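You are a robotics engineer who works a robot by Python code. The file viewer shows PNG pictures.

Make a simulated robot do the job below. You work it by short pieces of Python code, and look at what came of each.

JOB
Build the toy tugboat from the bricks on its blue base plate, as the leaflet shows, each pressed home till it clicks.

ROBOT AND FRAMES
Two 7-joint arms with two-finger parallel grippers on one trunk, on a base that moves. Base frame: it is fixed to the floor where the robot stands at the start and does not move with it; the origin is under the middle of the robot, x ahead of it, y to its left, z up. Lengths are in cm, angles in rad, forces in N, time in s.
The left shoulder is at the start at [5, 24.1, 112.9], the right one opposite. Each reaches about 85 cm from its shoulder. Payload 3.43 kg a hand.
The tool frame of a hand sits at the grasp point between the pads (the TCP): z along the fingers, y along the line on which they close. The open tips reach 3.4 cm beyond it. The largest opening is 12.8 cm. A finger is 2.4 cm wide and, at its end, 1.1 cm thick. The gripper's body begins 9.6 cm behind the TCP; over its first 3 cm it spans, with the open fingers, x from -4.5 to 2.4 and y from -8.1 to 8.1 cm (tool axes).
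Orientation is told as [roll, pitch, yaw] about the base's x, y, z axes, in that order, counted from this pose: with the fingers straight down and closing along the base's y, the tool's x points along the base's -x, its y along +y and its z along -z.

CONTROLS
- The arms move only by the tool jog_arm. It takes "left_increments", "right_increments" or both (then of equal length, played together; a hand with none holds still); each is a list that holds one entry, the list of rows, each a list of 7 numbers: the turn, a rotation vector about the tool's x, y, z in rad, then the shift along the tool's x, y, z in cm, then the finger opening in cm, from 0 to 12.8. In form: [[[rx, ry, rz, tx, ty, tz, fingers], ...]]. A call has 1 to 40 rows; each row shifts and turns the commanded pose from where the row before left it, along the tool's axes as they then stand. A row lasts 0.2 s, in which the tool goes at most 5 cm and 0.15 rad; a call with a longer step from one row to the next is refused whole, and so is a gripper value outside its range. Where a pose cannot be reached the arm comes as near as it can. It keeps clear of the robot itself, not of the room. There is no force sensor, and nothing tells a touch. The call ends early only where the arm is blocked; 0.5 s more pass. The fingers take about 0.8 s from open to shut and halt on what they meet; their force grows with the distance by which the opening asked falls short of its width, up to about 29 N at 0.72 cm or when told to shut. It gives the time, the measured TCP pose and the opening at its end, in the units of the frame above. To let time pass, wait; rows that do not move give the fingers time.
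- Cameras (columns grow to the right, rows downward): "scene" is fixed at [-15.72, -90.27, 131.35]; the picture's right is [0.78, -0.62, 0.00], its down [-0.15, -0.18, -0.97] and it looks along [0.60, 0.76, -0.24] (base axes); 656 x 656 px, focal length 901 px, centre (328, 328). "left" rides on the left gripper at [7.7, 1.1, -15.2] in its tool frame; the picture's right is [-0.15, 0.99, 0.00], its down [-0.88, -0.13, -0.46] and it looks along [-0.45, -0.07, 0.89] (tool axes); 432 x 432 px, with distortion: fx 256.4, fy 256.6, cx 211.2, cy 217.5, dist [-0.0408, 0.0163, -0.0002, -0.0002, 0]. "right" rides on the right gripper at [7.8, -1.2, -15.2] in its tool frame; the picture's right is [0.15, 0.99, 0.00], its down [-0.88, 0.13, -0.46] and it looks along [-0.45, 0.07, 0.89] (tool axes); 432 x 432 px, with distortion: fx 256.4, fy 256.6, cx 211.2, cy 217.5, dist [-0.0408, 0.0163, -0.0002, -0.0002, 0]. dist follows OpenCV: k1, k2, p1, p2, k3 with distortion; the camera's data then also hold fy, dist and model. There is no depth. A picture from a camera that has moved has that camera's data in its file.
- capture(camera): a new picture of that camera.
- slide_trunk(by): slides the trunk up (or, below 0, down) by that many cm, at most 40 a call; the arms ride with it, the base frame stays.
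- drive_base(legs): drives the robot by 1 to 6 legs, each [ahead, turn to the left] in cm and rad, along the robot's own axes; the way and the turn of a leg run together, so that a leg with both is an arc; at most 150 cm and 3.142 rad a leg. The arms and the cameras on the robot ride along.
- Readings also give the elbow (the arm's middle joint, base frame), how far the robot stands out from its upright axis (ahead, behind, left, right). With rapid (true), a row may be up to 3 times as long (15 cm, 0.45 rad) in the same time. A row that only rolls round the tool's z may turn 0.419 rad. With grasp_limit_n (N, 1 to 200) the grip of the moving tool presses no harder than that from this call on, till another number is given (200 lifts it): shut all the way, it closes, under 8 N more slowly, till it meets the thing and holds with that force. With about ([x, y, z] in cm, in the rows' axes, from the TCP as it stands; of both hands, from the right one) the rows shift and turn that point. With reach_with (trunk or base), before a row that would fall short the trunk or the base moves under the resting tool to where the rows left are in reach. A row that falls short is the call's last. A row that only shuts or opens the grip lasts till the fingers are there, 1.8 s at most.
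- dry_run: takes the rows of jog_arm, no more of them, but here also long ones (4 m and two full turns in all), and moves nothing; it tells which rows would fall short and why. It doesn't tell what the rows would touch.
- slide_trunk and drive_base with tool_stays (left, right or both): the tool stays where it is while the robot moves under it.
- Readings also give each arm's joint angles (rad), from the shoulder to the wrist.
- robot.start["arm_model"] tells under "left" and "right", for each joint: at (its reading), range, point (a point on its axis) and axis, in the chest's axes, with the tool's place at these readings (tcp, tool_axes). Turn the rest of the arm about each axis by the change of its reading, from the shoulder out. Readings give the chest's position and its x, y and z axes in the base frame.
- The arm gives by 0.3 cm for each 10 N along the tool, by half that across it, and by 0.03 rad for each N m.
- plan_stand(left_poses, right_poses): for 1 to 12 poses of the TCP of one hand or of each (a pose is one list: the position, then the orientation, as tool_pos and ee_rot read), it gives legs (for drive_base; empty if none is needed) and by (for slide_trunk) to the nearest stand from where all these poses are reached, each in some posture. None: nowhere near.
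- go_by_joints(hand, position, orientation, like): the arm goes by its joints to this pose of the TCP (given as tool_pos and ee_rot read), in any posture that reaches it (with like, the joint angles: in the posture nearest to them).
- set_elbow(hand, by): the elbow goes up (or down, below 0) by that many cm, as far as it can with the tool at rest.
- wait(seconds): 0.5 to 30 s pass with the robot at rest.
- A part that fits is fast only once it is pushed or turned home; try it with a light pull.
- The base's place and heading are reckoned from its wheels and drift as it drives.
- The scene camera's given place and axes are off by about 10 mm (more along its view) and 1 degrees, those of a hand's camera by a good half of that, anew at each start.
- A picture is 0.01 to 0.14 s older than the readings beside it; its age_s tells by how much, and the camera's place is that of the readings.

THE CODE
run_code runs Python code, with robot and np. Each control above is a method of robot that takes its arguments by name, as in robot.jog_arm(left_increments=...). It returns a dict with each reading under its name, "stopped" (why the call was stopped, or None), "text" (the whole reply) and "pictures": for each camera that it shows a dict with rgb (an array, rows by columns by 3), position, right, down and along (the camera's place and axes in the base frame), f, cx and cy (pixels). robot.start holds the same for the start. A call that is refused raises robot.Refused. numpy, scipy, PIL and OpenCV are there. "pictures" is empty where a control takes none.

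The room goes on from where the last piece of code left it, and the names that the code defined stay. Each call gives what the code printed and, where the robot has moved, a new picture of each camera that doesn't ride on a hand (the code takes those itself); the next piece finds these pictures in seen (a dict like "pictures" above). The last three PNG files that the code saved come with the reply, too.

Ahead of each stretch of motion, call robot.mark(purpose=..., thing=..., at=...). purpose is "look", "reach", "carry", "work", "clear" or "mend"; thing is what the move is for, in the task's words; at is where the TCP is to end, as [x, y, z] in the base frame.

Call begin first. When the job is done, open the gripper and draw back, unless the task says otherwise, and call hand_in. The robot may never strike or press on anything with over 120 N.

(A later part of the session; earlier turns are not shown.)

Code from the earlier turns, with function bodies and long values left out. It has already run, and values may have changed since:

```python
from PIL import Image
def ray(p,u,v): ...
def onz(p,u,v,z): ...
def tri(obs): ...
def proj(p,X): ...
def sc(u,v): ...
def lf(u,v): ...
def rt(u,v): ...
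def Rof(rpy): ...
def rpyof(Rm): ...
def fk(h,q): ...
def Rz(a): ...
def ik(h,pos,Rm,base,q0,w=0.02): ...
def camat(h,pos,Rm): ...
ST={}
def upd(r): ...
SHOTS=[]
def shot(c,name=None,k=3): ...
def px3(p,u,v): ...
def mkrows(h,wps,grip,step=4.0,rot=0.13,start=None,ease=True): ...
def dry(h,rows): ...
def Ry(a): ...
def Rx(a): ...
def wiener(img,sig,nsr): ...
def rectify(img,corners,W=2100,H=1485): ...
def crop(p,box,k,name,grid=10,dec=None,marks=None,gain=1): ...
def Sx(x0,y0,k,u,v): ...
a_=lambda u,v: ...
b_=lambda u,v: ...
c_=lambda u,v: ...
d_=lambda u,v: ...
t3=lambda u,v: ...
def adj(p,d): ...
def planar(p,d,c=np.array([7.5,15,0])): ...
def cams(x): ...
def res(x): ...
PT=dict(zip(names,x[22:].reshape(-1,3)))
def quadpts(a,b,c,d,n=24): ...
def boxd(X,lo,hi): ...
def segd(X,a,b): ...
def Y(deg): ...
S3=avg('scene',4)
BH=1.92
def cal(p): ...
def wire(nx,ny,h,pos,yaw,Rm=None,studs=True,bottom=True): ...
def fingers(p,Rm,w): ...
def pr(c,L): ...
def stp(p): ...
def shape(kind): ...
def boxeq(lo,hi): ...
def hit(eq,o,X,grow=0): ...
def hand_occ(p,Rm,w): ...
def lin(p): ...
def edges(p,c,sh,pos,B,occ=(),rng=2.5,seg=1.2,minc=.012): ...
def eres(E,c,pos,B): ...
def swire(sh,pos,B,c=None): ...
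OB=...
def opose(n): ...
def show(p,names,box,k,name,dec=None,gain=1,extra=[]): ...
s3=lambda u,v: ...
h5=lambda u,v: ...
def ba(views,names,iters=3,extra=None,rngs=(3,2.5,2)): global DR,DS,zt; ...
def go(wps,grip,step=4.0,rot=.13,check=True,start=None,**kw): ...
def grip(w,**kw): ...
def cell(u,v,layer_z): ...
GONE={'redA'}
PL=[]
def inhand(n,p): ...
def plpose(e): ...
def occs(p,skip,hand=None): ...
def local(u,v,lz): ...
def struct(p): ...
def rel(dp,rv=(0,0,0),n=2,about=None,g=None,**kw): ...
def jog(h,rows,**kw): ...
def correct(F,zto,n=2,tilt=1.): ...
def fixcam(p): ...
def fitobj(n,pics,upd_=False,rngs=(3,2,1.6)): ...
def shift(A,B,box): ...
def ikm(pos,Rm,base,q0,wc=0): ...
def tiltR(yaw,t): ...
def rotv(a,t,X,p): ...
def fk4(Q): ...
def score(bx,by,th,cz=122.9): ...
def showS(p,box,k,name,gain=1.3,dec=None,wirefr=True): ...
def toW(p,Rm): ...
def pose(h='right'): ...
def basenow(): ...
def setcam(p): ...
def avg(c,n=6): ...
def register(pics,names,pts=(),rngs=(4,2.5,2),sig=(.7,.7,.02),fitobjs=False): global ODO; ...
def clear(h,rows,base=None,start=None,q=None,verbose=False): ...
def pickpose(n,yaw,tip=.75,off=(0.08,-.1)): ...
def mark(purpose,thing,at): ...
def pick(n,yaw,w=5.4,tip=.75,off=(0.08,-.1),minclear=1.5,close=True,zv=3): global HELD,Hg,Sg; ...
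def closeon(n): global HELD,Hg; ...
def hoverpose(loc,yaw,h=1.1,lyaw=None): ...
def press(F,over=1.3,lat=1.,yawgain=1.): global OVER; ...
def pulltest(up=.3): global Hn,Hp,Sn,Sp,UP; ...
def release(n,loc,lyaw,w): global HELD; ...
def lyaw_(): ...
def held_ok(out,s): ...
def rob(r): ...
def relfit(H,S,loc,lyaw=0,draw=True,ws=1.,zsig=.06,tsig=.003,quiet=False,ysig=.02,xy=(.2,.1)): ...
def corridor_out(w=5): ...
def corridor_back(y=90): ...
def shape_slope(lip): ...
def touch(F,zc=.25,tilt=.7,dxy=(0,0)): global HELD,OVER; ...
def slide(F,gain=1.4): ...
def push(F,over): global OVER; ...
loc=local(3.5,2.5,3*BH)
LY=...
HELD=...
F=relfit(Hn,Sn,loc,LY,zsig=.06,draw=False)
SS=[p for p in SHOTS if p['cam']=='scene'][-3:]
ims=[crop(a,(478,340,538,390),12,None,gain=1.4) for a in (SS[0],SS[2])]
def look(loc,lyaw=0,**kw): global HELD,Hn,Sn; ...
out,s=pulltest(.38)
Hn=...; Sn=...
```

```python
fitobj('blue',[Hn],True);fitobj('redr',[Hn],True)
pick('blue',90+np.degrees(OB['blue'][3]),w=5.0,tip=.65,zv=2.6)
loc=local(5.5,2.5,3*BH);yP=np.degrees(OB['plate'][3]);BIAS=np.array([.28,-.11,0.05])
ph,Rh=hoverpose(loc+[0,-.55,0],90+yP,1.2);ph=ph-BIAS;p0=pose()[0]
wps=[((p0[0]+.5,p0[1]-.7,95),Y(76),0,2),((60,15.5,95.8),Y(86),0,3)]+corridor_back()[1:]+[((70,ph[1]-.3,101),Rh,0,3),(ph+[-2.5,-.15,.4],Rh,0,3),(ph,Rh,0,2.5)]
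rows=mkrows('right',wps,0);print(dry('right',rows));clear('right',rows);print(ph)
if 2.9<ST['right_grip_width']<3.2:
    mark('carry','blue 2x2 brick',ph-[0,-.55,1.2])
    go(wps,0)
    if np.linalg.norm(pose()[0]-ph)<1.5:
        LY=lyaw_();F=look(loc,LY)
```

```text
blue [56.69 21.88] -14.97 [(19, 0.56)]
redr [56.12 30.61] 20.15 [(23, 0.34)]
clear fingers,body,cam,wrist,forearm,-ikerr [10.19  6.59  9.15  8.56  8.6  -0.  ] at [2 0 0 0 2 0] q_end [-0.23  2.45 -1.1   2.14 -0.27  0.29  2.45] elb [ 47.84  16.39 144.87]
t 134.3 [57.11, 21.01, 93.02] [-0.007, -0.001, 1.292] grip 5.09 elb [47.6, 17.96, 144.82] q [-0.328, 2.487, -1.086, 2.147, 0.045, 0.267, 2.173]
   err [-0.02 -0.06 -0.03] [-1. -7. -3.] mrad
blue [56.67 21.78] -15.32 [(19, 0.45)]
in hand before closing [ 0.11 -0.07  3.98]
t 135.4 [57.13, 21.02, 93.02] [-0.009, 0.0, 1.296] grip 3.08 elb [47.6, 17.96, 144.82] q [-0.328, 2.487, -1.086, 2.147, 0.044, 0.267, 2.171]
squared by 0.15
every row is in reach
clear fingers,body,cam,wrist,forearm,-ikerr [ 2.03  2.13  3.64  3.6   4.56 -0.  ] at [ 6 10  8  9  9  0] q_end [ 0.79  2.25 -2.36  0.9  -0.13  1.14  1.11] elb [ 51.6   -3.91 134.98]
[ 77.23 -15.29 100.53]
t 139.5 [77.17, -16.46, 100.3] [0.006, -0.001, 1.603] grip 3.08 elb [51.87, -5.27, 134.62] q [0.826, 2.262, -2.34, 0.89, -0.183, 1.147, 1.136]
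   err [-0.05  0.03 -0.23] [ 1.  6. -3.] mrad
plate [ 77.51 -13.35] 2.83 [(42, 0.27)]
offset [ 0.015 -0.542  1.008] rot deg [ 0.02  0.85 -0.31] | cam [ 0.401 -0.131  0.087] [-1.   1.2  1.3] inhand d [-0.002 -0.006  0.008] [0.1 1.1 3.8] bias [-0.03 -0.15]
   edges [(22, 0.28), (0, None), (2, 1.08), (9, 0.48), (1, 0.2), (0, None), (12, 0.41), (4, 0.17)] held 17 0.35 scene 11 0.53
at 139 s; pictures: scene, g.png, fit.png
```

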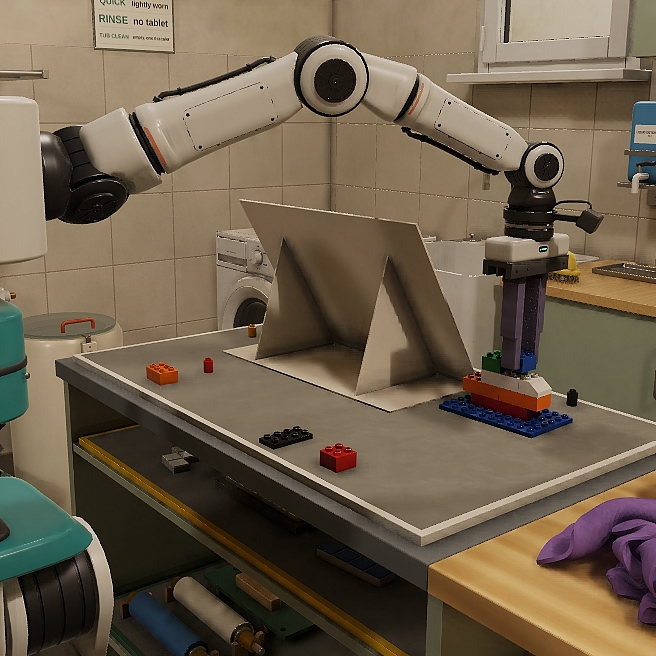

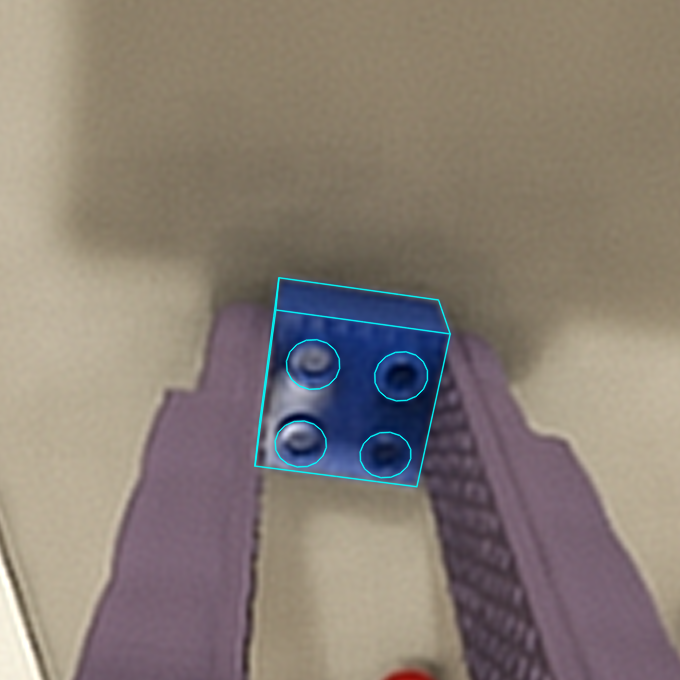

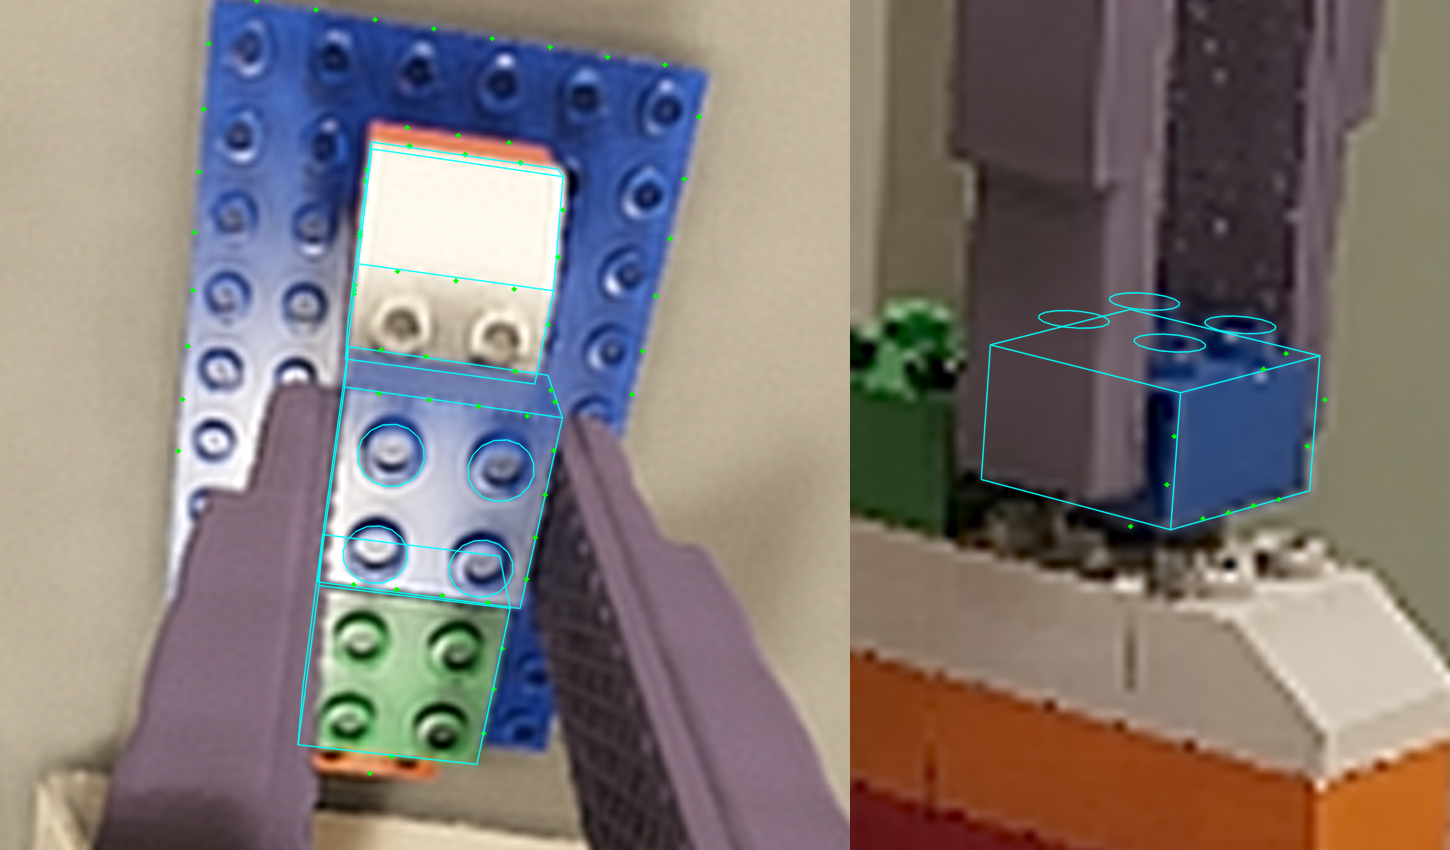

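```python
BIAS=F['x'][:3].copy()
touch(F,tilt=.45,dxy=(0,.03))
F=look(loc,LY)
St=Sn
if np.abs(F['d'][:2]).max()<.06:
    mark('work','blue 2x2 brick',pose()[0]-[0,0,.42])
    HELD=F['held'];push(F,1.0)
    F=look(loc,LY,zsig=.1);print('finger',shift(St,Sn,(500,325,545,365)),'hull',shift(St,Sn,(470,385,556,415)))
```

```text
t 140.5 [77.16, -15.78, 99.72] [-0.009, -0.001, 1.611] grip 3.07 elb [51.55, -5.04, 135.19] q [0.81, 2.271, -2.323, 0.939, -0.183, 1.1, 1.136]
plate [ 77.5  -13.34] 2.82 [(42, 0.25)]
offset [-0.001 -0.023  0.391] rot deg [ 0.05 -0.04  0.29] | cam [ 0.245 -0.277  0.04 ] [-0.6  1.2  1.5] inhand d [-0.017  0.005  0.029] [-0.  -0.6 -1.3] bias [-0.01 -0.16]
   edges [(23, 0.18), (0, None), (3, 0.69), (6, 0.33), (1, 0.04), (0, None), (11, 0.67), (4, 0.13)] held 19 0.34 scene 11 0.38
t 141.4 [77.16, -15.96, 99.35] [-0.013, -0.001, 1.611] grip 3.07 elb [51.52, -5.12, 134.67] q [0.824, 2.265, -2.335, 0.937, -0.182, 1.087, 1.136]
   sank 0.37 expected 0.39
plate [ 77.48 -13.34] 2.85 [(42, 0.24)]
offset [-0.022 -0.03  -0.012] rot deg [ 0.08 -0.3   0.03] | cam [ 0.31  -0.16   0.147] [-0.4  1.   0.9] inhand d [-0.017  0.027  0.071] [ 0.  -0.5  2.7] bias [ 0.04 -0.3 ]
   edges [(23, 0.14), (0, None), (3, 0.42), (6, 0.34), (1, 0.3), (0, None), (13, 0.57), (4, 0.14)] held 19 0.45 scene 11 0.83
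finger (array([-0.37,  2.36], dtype=float32), 0.978) hull (array([-0.01,  0.02], dtype=float32), 0.998)
at 141 s; pictures: scene, fit.png
```

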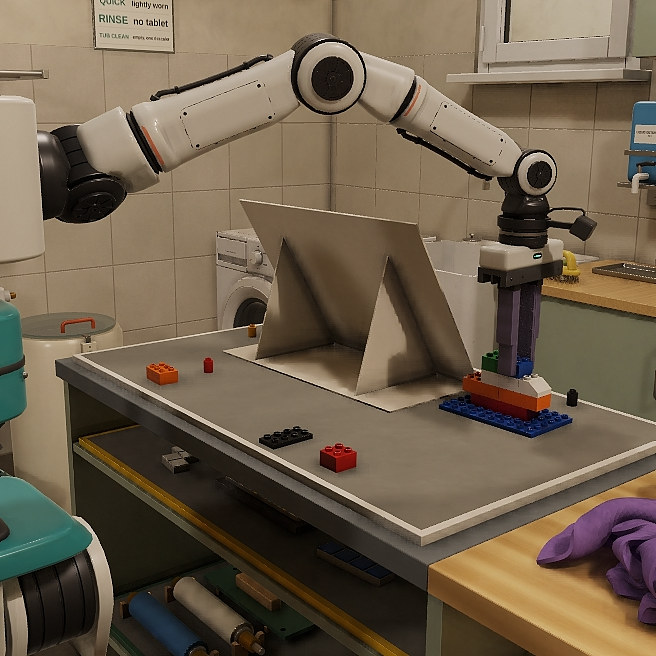

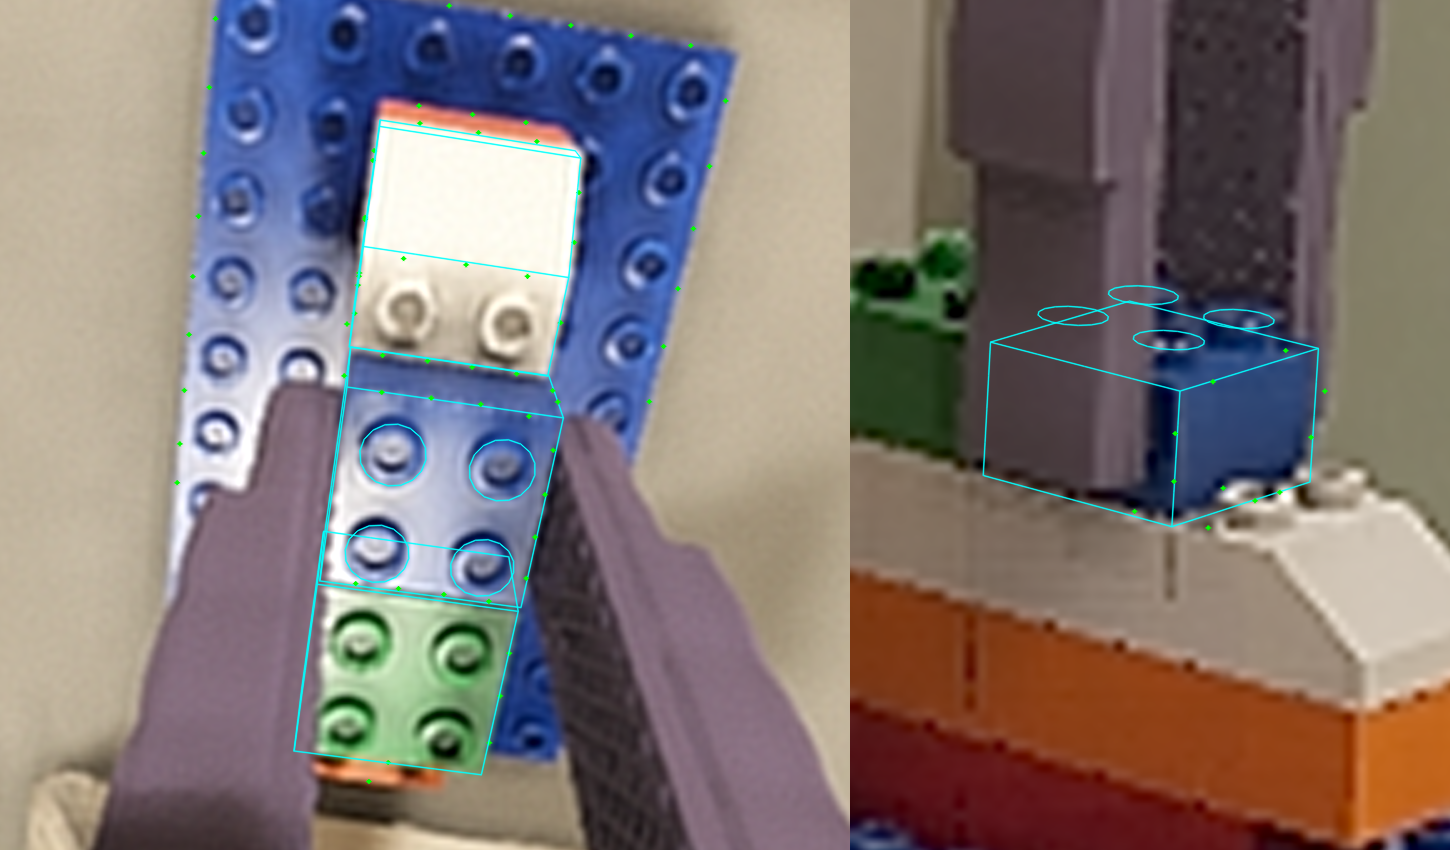

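```python
def release(n,loc,lyaw,w,down=.4):
    global HELD
    p,Rm=pose();jog('right',[[0,0,0,*map(float,Rm.T@[0,0,-down]),0],[0,0,0,0,0,0,w]])
    PL.append((OB[n][0],loc,lyaw));HELD=None
out,s=pulltest(.3)
if held_ok(out,s):
    mark('clear','blue 2x2 brick',pose()[0]+[0,0,3])
    release('blue',loc,LY,4.8)
    p0=pose()[0];yK=90+np.degrees(OB['blackp'][3]);o=OB['blackp']
    wps=[((p0[0],p0[1],102.3),Y(92),4.8,1.5),((p0[0]-1,p0[1],102.8),Y(92),4.8,1.5),((71,-14,102),Y(91),5.5),((62,-10,97.5),Y(91),7),((54,-5.5,95),Y(91),8,3),((o[1]+.3,o[2],94.3),Y(yK),8.2,2)]
    rows=mkrows('right',wps+[((o[1],o[2],92.5),Y(yK),8.2,1)],8.2);print(dry('right',rows));clear('right',rows,verbose=True)
    print(PT['trayFL'])
```

```text
t 142.4 [77.18, -15.8, 99.72] [-0.005, -0.004, 1.614] grip 3.07 elb [51.81, -4.96, 135.3] q [0.808, 2.269, -2.323, 0.942, -0.182, 1.1, 1.136]
hand rose 0.37 plate corners in scene px [(array([-0.28, -1.18], dtype=float32), 0.933), (array([-0.83, -1.26], dtype=float32), 0.95), (array([-0.06, -0.4 ], dtype=float32), 0.916)]
plate in hand picture (array([-0.07, -0.06], dtype=float32), 0.997)
t 143.1 [77.1, -15.82, 99.28] [-0.005, -0.004, 1.614] grip 4.8 elb [51.69, -5.28, 134.7] q [0.817, 2.265, -2.33, 0.942, -0.183, 1.093, 1.136]
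every row is in reach
[ 77.1 -14.6 101. ] [11.1  8.  14.9 10.2 11.5 -0. ] [ 0.78  2.28 -2.3   0.94 -0.18  1.12  1.15] lim 3 0.27 elb [ 51.  -4. 136.]
[ 77.1 -14.6 102.2] [11.2  7.9 15.1 10.5 12.2 -0. ] [ 0.75  2.29 -2.28  0.94 -0.17  1.15  1.16] lim 2 0.27 elb [ 51.  -4. 136.]
[ 75.8 -14.6 102.8] [11.1  7.9 14.8 10.1 12.7 -0. ] [ 0.7   2.34 -2.26  1.03 -0.17  1.12  1.16] lim 2 0.23 elb [ 50.  -4. 138.]
[ 71.9 -14.2 102.2] [10.6  7.3 13.8  8.3 11.9 -0. ] [ 0.62  2.44 -2.22  1.28 -0.18  0.98  1.16] lim 2 0.12 elb [ 48.  -4. 141.]
[ 68.4 -13.2 101. ] [ 9.6  6.2 12.7  7.  10.3 -0. ] [ 0.57  2.51 -2.21  1.48 -0.19  0.86  1.17] lim 2 0.05 elb [ 46.  -4. 143.]
[ 65.1 -11.7  99.1] [ 8.5  4.7 11.2  6.4  8.7 -0. ] [ 0.48  2.52 -2.23  1.66 -0.07  0.72  1.08] lim 2 0.05 elb [ 46.  -2. 144.]
[ 62.2 -10.1  97.6] [ 8.8  3.6 10.1  6.7  8.1 -0. ] [ 0.41  2.52 -2.23  1.81  0.03  0.6   1.01] lim 2 0.05 elb [ 46.  -0. 145.]
[59.5 -8.6 96.6] [10.1  5.1 10.1  7.9  8.8 -0. ] [ 0.35  2.52 -2.23  1.94  0.14  0.51  0.91] lim 2 0.05 elb [ 46.   1. 145.]
[57.  -7.2 95.7] [11.7  7.4 10.8  9.5 10.  -0. ] [ 0.3   2.52 -2.22  2.05  0.25  0.43  0.81] lim 2 0.05 elb [ 46.   2. 146.]
[54.7 -5.9 95.1] [12.   9.6 12.  11.3 11.6 -0. ] [ 0.25  2.52 -2.21  2.15  0.39  0.36  0.68] lim 2 0.05 elb [ 46.   3. 146.]
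[52.6 -4.8 94.8] [12.2 11.6 13.6 13.2 13.4 -0. ] [ 0.21  2.52 -2.2   2.24  0.56  0.31  0.51] lim 2 0.05 elb [ 46.   4. 146.]
[50.5 -3.7 94.7] [13.  13.5 15.4 15.2 15.4 -0. ] [ 0.16  2.52 -2.18  2.33  0.8   0.28  0.28] lim 2 0.05 elb [ 46.   5. 147.]
[48.6 -2.7 94.6] [13.9 15.2 17.  17.  17.2 -0. ] [ 0.13  2.52 -2.18  2.4   1.02  0.26  0.06] lim 2 0.05 elb [ 46.   6. 147.]
[47.6 -2.3 94.3] [14.5 16.1 18.  18.  18.1 -0. ] [ 0.14  2.52 -2.18  2.43  1.14  0.24 -0.07] lim 2 0.05 elb [ 46.   6. 147.]
[47.4 -2.3 93.7] [14.6 16.1 18.3 18.2 18.3 -0. ] [ 0.2   2.52 -2.2   2.44  1.18  0.2  -0.12] lim 2 0.05 elb [ 46.   4. 147.]
[47.3 -2.3 92.5] [14.7 15.8 18.6 18.3 18.3 -0. ] [ 0.3   2.52 -2.22  2.43  1.24  0.11 -0.2 ] lim 2 0.05 elb [ 46.   2. 146.]
clear fingers,body,cam,wrist,forearm,-ikerr [ 8.55  3.65 10.06  6.38  8.14 -0.  ] at [ 5  6  7  5  6 11] q_end [ 0.3   2.52 -2.22  2.43  1.24  0.11 -0.2 ] elb [ 46.2    2.01 145.84]
[43.1  53.87 88.91]
at 143 s; pictures: scene
```

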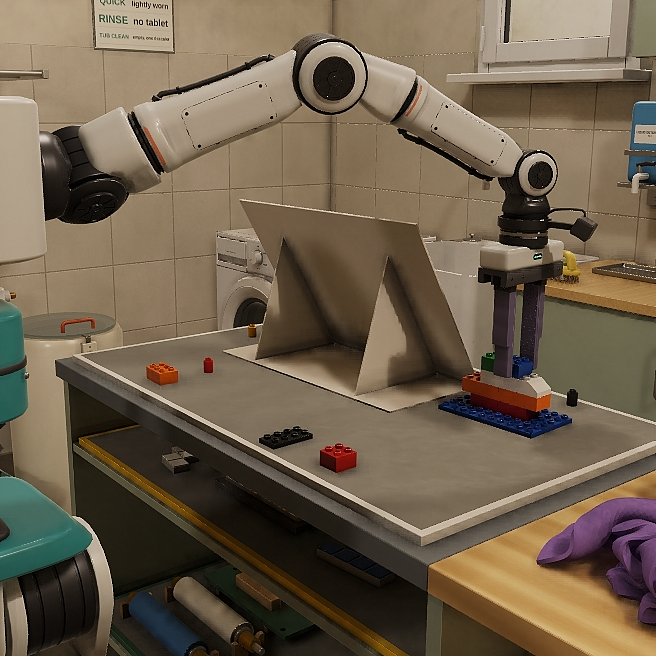

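```python
mark('reach','black 2x4 plate',[o[1],o[2],92.6])
go(wps,8.2)
Hn=avg('right',4);Sn=avg('scene',3)
fitobj('plate',[Sn],True);fitobj('blackp',[Hn]);fitobj('blackp',[S3])
show(Hn,['blackp','red22'],(120,60,340,270),4,'a',dec=(1,.01));showS(Sn,(435,340,585,445),6,'b');show(Sn,['blackp'],(235,390,335,460),11,'c',extra=pr(cal(Sn),fingers(*pose(),8.2)),gain=1.3)
```

```text
t 146.5 [47.74, -3.11, 94.34] [-0.004, 0.003, 1.571] grip 8.19 elb [45.15, 2.99, 147.4] q [0.218, 2.566, -2.192, 2.435, 0.913, 0.169, 0.14]
   err [-0.05 -0.01  0.04] [-3. -4. -3.] mrad
plate [ 77.38 -13.37] 3.12 [(41, 0.16)]
blackp [47.23 -2.12] 0.72 [(16, 0.42)]
blackp [47.32 -2.33] 0.11 [(16, 0.21)]
at 147 s; pictures: scene, a.png, b.png, c.png
```

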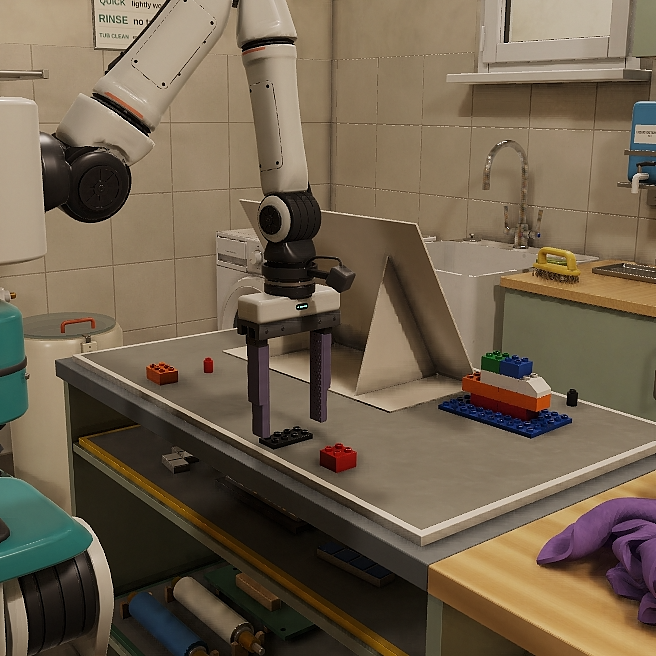

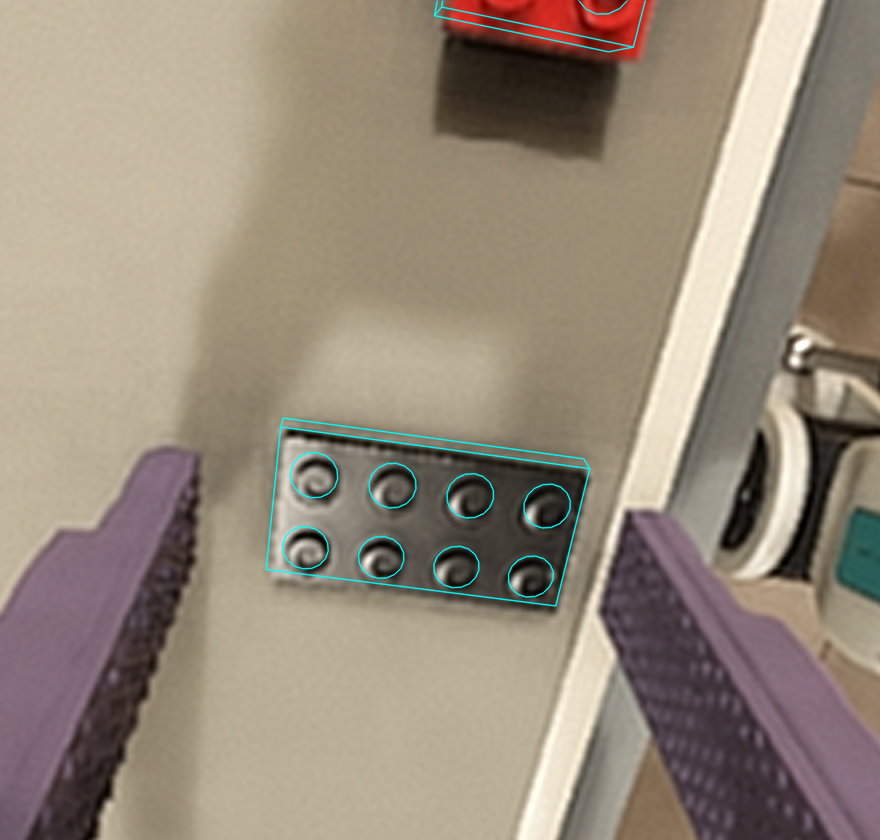

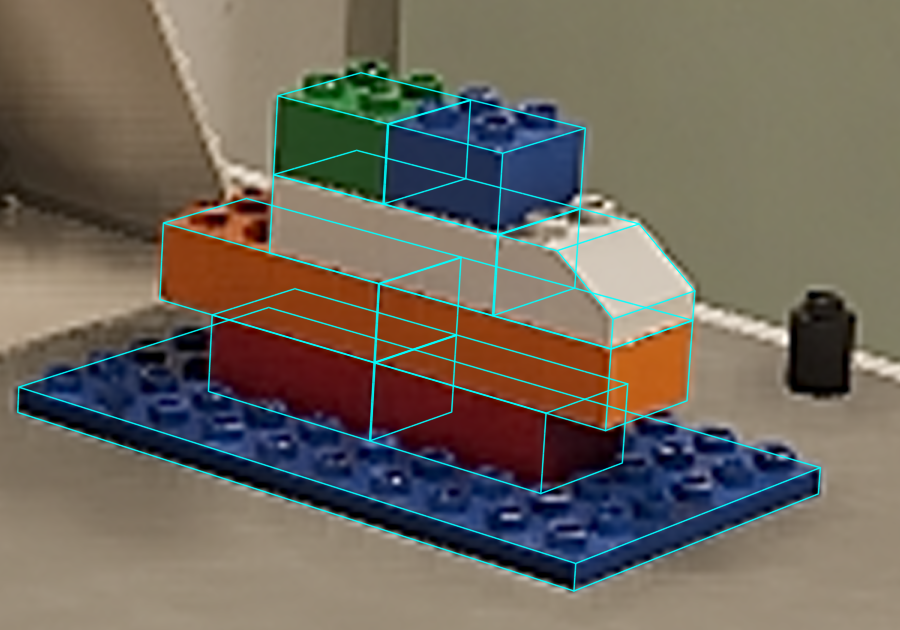

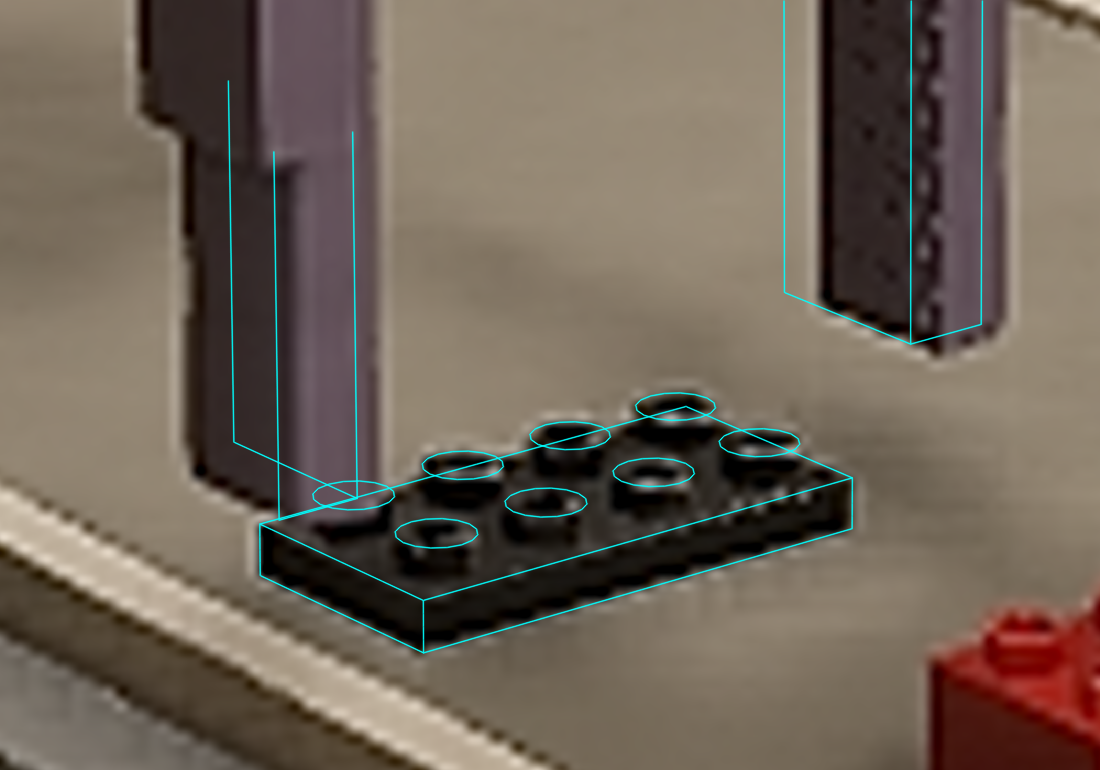

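```python
fitobj('blackp',[Hn],True)
pick('blackp',90+np.degrees(OB['blackp'][3]),w=7.7,tip=.17,close=False,off=(.12,-.1))
Sn=avg('scene',3)
show(Sn,['blackp'],(235,400,335,460),12,'c',extra=pr(cal(Sn),fingers(*pose(),7.7)),gain=1.3);print(stp(Hg)[0])
crop(Sn,(235,400,335,460),12,'b',gain=1.3);
```

```text
blackp [47.23 -2.12] 0.72 [(16, 0.42)]
clear fingers,body,cam,wrist,forearm,-ikerr [14.72 15.94 18.44 18.32 18.39 -0.  ] at [0 1 0 0 0 0] q_end [ 0.28  2.52 -2.21  2.44  1.3   0.12 -0.25] elb [ 46.21   2.42 145.9 ]
t 147.5 [47.44, -2.68, 92.59] [0.003, -0.005, 1.571] grip 7.69 elb [45.74, 0.55, 146.38] q [0.328, 2.548, -2.215, 2.435, 0.922, 0.077, 0.117]
   err [0.13 0.1  0.02] [5. 3. 2.] mrad
[47.21 -1.94 92.62]
at 148 s; pictures: scene, c.png, b.png
```

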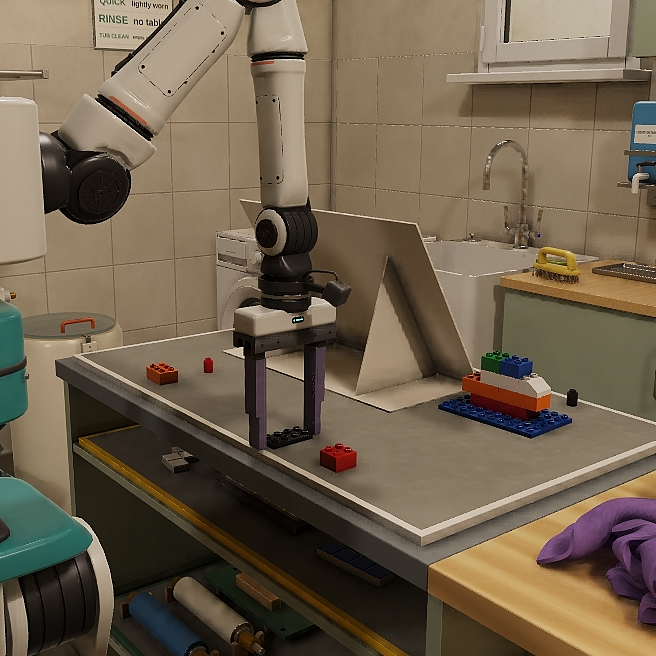

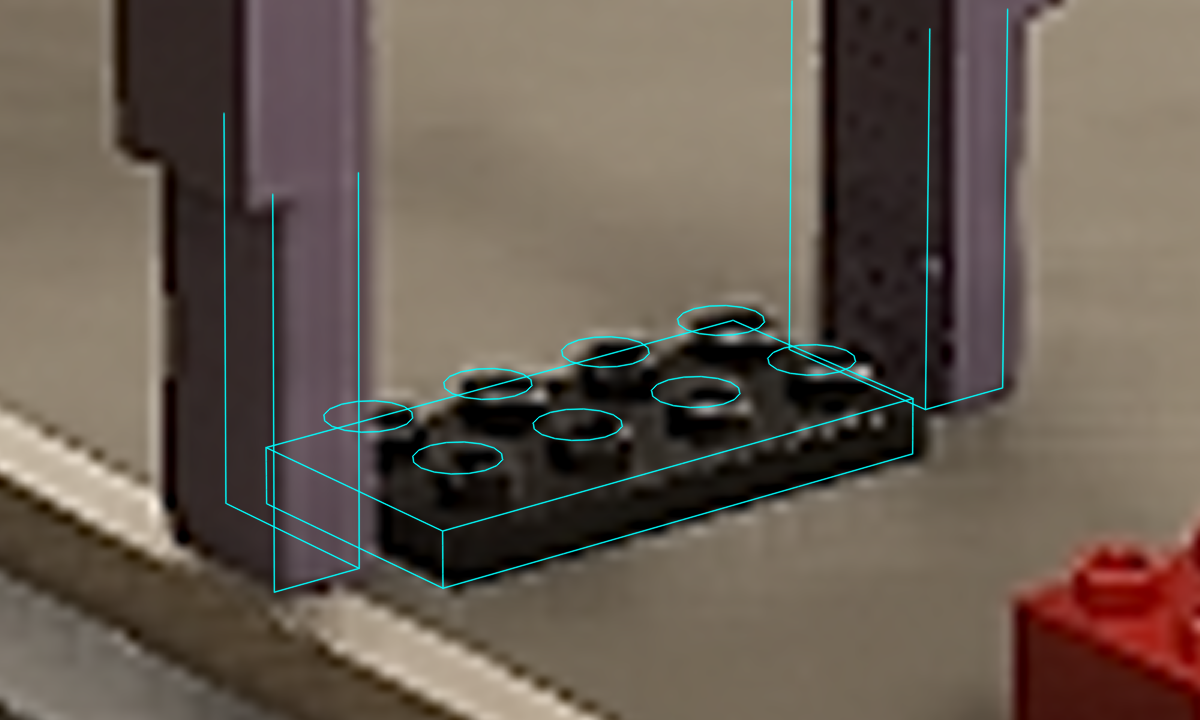

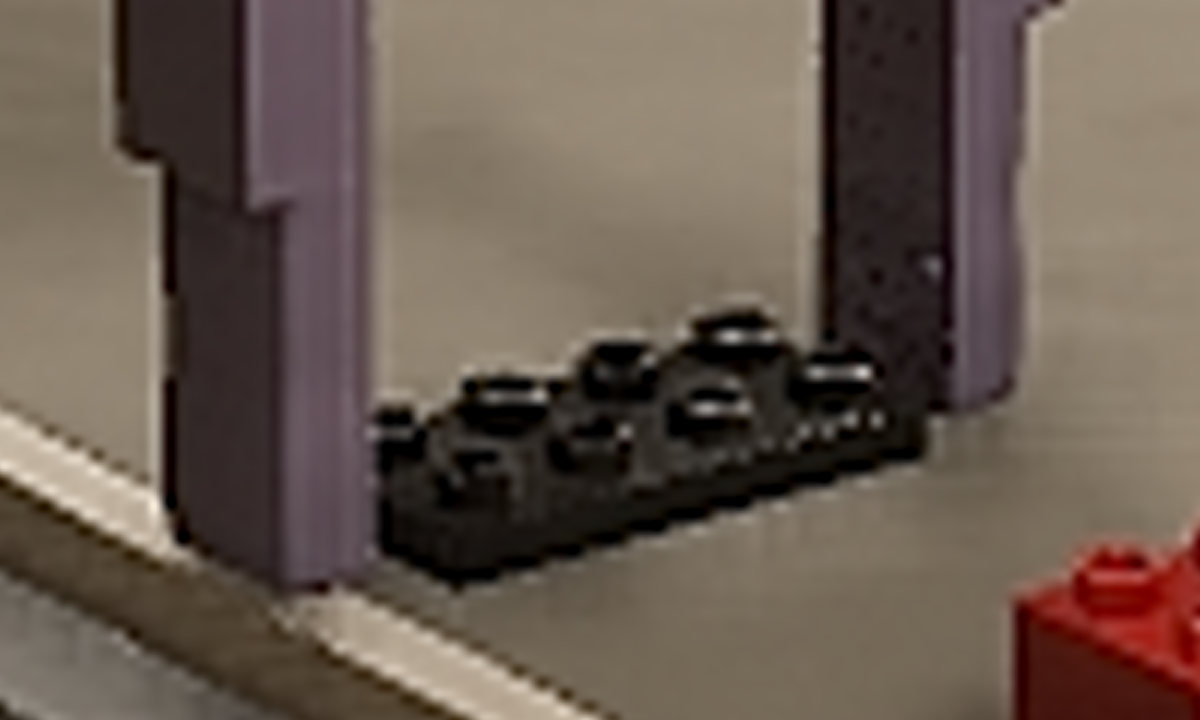

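```python
import inspect
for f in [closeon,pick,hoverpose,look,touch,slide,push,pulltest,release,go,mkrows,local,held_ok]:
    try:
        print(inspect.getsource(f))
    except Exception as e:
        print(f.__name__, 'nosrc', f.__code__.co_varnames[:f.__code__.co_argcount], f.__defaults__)
print(pose()); print(OB); print(PL); print(BIAS, GONE, HELD)
```

```text
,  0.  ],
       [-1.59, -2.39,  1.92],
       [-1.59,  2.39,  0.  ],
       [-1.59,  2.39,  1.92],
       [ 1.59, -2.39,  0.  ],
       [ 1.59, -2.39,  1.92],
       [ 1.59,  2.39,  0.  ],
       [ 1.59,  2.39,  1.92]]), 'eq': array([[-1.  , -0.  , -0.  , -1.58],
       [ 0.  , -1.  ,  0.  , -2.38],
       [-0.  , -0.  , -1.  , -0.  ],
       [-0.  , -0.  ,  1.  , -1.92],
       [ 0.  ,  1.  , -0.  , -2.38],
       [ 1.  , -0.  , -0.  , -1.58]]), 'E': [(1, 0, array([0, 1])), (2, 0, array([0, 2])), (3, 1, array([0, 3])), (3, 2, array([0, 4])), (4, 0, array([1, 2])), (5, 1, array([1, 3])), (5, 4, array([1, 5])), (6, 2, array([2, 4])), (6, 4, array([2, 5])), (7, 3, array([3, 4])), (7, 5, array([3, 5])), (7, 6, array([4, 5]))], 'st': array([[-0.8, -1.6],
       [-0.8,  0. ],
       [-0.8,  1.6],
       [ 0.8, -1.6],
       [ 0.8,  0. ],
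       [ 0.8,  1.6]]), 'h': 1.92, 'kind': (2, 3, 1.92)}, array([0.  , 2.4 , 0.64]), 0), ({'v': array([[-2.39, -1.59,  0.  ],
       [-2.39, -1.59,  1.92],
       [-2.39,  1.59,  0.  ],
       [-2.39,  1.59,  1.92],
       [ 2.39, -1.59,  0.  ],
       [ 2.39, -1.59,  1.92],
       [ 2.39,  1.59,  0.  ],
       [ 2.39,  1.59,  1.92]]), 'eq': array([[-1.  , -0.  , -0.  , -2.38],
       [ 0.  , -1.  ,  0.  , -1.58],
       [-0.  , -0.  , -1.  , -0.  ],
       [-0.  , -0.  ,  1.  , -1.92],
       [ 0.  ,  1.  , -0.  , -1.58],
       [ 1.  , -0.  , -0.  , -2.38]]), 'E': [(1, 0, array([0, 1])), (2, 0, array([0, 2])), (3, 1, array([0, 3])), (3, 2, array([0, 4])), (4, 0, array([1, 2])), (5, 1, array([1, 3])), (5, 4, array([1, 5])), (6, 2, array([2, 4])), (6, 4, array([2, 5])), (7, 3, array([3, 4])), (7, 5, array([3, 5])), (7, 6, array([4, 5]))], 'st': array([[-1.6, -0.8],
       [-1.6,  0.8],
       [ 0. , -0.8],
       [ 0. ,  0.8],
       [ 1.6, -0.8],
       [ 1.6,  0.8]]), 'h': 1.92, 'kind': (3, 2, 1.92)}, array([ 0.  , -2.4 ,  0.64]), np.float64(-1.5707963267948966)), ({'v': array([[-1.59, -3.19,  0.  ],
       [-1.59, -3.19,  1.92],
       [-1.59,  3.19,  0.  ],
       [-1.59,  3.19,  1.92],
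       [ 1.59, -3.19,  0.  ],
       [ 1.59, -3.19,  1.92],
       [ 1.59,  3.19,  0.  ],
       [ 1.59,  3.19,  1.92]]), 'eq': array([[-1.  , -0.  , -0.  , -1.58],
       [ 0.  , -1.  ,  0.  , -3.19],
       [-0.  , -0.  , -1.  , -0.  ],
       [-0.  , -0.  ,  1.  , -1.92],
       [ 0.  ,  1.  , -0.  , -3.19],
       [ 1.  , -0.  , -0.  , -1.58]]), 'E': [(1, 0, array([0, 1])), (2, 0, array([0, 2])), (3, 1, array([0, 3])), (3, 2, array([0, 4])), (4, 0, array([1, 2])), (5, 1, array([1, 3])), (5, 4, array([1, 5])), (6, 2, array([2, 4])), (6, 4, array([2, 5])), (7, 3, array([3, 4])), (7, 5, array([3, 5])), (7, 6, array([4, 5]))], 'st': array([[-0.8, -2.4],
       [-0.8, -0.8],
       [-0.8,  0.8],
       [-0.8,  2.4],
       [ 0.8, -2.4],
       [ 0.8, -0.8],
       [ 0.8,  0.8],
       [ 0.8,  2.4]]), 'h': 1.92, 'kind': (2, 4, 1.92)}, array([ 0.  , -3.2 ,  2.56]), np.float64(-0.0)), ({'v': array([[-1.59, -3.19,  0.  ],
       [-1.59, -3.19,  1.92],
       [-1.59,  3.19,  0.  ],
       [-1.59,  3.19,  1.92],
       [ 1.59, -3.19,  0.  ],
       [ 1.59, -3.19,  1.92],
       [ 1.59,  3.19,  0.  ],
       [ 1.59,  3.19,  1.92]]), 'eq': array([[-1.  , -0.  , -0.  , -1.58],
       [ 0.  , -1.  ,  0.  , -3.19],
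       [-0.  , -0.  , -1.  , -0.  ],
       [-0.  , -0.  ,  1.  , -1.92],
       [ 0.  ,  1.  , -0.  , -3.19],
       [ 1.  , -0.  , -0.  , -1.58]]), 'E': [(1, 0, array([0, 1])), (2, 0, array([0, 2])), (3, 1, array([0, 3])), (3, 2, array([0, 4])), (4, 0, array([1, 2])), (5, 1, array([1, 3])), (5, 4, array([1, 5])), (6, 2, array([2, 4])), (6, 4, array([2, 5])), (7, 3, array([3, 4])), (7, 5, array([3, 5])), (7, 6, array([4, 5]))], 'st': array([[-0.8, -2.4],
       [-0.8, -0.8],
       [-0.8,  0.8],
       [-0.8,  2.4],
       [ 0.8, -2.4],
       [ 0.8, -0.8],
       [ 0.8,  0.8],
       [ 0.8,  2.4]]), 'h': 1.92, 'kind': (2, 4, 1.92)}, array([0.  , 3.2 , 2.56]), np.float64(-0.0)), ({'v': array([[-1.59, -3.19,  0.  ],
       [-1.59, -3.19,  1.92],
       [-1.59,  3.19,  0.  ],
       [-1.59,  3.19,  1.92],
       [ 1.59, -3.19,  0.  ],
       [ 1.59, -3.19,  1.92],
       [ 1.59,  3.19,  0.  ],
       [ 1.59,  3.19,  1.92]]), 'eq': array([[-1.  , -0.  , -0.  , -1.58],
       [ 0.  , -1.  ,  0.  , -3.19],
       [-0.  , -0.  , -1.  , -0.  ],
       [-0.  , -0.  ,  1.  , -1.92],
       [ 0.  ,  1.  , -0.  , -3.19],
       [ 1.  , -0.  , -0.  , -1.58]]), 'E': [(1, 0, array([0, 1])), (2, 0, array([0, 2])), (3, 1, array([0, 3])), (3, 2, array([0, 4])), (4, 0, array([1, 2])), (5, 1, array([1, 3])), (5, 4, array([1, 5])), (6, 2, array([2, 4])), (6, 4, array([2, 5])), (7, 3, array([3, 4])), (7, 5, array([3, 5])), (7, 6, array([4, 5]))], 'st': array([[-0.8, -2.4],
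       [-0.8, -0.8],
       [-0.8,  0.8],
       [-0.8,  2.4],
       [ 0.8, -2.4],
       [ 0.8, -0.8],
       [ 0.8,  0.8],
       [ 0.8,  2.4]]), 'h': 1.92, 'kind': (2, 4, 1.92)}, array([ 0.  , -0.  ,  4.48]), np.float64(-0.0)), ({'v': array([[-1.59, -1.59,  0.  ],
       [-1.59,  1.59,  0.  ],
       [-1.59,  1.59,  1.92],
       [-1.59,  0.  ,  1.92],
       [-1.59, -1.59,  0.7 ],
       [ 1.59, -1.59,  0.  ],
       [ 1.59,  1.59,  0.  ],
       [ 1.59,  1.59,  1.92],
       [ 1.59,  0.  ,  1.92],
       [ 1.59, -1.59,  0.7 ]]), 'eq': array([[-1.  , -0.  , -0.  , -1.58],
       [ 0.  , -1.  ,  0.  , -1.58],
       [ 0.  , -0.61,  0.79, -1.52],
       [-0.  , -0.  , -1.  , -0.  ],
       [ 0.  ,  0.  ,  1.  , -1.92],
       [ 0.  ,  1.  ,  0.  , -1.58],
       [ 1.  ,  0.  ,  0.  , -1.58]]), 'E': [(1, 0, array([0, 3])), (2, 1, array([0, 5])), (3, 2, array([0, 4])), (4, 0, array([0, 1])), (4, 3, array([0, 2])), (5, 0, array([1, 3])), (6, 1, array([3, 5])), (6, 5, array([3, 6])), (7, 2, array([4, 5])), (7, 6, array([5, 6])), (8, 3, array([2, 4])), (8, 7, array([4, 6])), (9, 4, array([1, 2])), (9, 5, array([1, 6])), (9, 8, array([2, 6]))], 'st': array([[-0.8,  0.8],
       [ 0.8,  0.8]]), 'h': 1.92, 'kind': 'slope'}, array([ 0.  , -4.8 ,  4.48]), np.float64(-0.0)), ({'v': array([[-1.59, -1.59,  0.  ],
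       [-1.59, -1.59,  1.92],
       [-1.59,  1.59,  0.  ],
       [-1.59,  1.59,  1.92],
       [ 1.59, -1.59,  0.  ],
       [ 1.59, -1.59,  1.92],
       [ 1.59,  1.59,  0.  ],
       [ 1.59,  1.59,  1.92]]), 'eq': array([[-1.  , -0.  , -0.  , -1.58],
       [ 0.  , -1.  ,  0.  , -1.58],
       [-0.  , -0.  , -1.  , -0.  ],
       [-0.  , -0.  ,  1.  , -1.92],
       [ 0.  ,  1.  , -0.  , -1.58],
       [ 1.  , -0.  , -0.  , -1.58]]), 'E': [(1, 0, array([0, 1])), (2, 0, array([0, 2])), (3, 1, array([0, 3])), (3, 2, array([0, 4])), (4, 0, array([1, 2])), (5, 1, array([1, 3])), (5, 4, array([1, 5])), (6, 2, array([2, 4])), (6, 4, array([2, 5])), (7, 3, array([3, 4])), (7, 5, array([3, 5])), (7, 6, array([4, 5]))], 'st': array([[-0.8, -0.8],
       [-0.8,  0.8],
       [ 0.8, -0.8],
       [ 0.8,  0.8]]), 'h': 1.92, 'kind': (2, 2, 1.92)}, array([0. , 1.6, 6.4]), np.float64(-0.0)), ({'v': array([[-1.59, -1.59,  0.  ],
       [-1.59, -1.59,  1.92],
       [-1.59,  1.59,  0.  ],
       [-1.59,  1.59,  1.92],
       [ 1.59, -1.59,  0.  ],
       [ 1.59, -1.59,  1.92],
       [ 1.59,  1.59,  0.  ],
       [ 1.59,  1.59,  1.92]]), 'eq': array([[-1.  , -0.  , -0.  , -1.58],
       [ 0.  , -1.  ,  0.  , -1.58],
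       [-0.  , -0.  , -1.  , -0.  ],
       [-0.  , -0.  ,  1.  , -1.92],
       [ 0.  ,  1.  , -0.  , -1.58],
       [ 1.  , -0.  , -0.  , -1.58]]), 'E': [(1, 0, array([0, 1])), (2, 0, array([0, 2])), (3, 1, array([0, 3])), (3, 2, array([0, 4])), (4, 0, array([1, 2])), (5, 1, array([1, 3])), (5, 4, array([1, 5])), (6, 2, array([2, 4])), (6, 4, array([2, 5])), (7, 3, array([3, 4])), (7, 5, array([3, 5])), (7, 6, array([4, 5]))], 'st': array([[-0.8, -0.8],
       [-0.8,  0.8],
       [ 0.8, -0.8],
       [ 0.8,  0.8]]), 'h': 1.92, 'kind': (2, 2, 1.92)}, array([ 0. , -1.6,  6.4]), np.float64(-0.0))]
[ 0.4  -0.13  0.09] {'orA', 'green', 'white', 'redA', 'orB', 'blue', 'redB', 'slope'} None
at 148 s; pictures: none, as the robot has not moved
```

```python
print(pose()); print({k:v[1:] for k,v in OB.items()})
```

```text
(array([47.26, -1.91, 92.59]), array([[ 0.01, -1.  , -0.  ],
       [-1.  , -0.01,  0.  ],
       [-0.  ,  0.  , -1.  ]]))
{'plate': [np.float64(77.38254866018733), np.float64(-13.365799535000589), np.float64(0.05448189900010279)], 'redA': [np.float64(60.53932983598222), np.float64(2.649283073178388), np.float64(-0.09202491750355078)], 'blackp': [np.float64(47.2319865896212), np.float64(-2.1246840611270863), np.float64(0.01256147147630913)], 'redB': [np.float64(66.31705764134674), np.float64(46.44913491878784), np.float64(-0.1304520006980518)], 'green': [np.float64(59.47492973782647), np.float64(45.025160042095344), np.float64(-0.10842675360045714)], 'blue': [np.float64(56.66817048476029), np.float64(21.775649470363632), np.float64(-0.2674560139220958)], 'white': [np.float64(47.101261262637784), np.float64(45.26996709080302), np.float64(0.31505689719751395)], 'orB': [np.float64(65.23420584904471), np.float64(-19.67599581298826), np.float64(0.5402746665562217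)], 'orA': [np.float64(51.50297406967483), np.float64(-13.299838148111505), np.float64(0.025724183869786085)], 'red22': [np.float64(47.139241202138216), np.float64(-13.011609993779453), np.float64(-0.01966070639298882)], 'slope': [np.float64(46.534057166234454), np.float64(-23.224441466923984), np.float64(-0.044078874302468866)], 'or23': [np.float64(47.890811425480265), np.float64(30.994031186123618), np.float64(-0.0629859546471652)], 'redr': [np.float64(56.11540103714201), np.float64(30.615389371367108), np.float64(0.351652705305172)], 'brown': [np.float64(75.07483495367781), np.float64(45.448686923891024), np.float64(-0.013767319621023065)], 'blackr': [np.float64(89.01139406109102), np.float64(-16.40839163404293), np.float64(-0.3564669312365078)]}
at 148 s; pictures: none, as the robot has not moved
```

```python
mark('reach','black 2x4 plate',pose()[0])
closeon('blackp')
print(HELD[1],HELD[2])
```

```text
blackp [47.29 -2.13] 1.32 [(16, 0.42)]
in hand before closing [ 0.21 -0.09  3.62]
t 148.6 [47.45, -2.69, 92.59] [0.003, -0.005, 1.571] grip 6.32 elb [45.74, 0.55, 146.38] q [0.328, 2.548, -2.215, 2.433, 0.92, 0.077, 0.117]
squared by -0.5
[ 0.21 -0.1   3.62] [[ 0. -1. -0.]
 [-1. -0.  0.]
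 [-0.  0. -1.]]
at 149 s; pictures: scene, g.png
```

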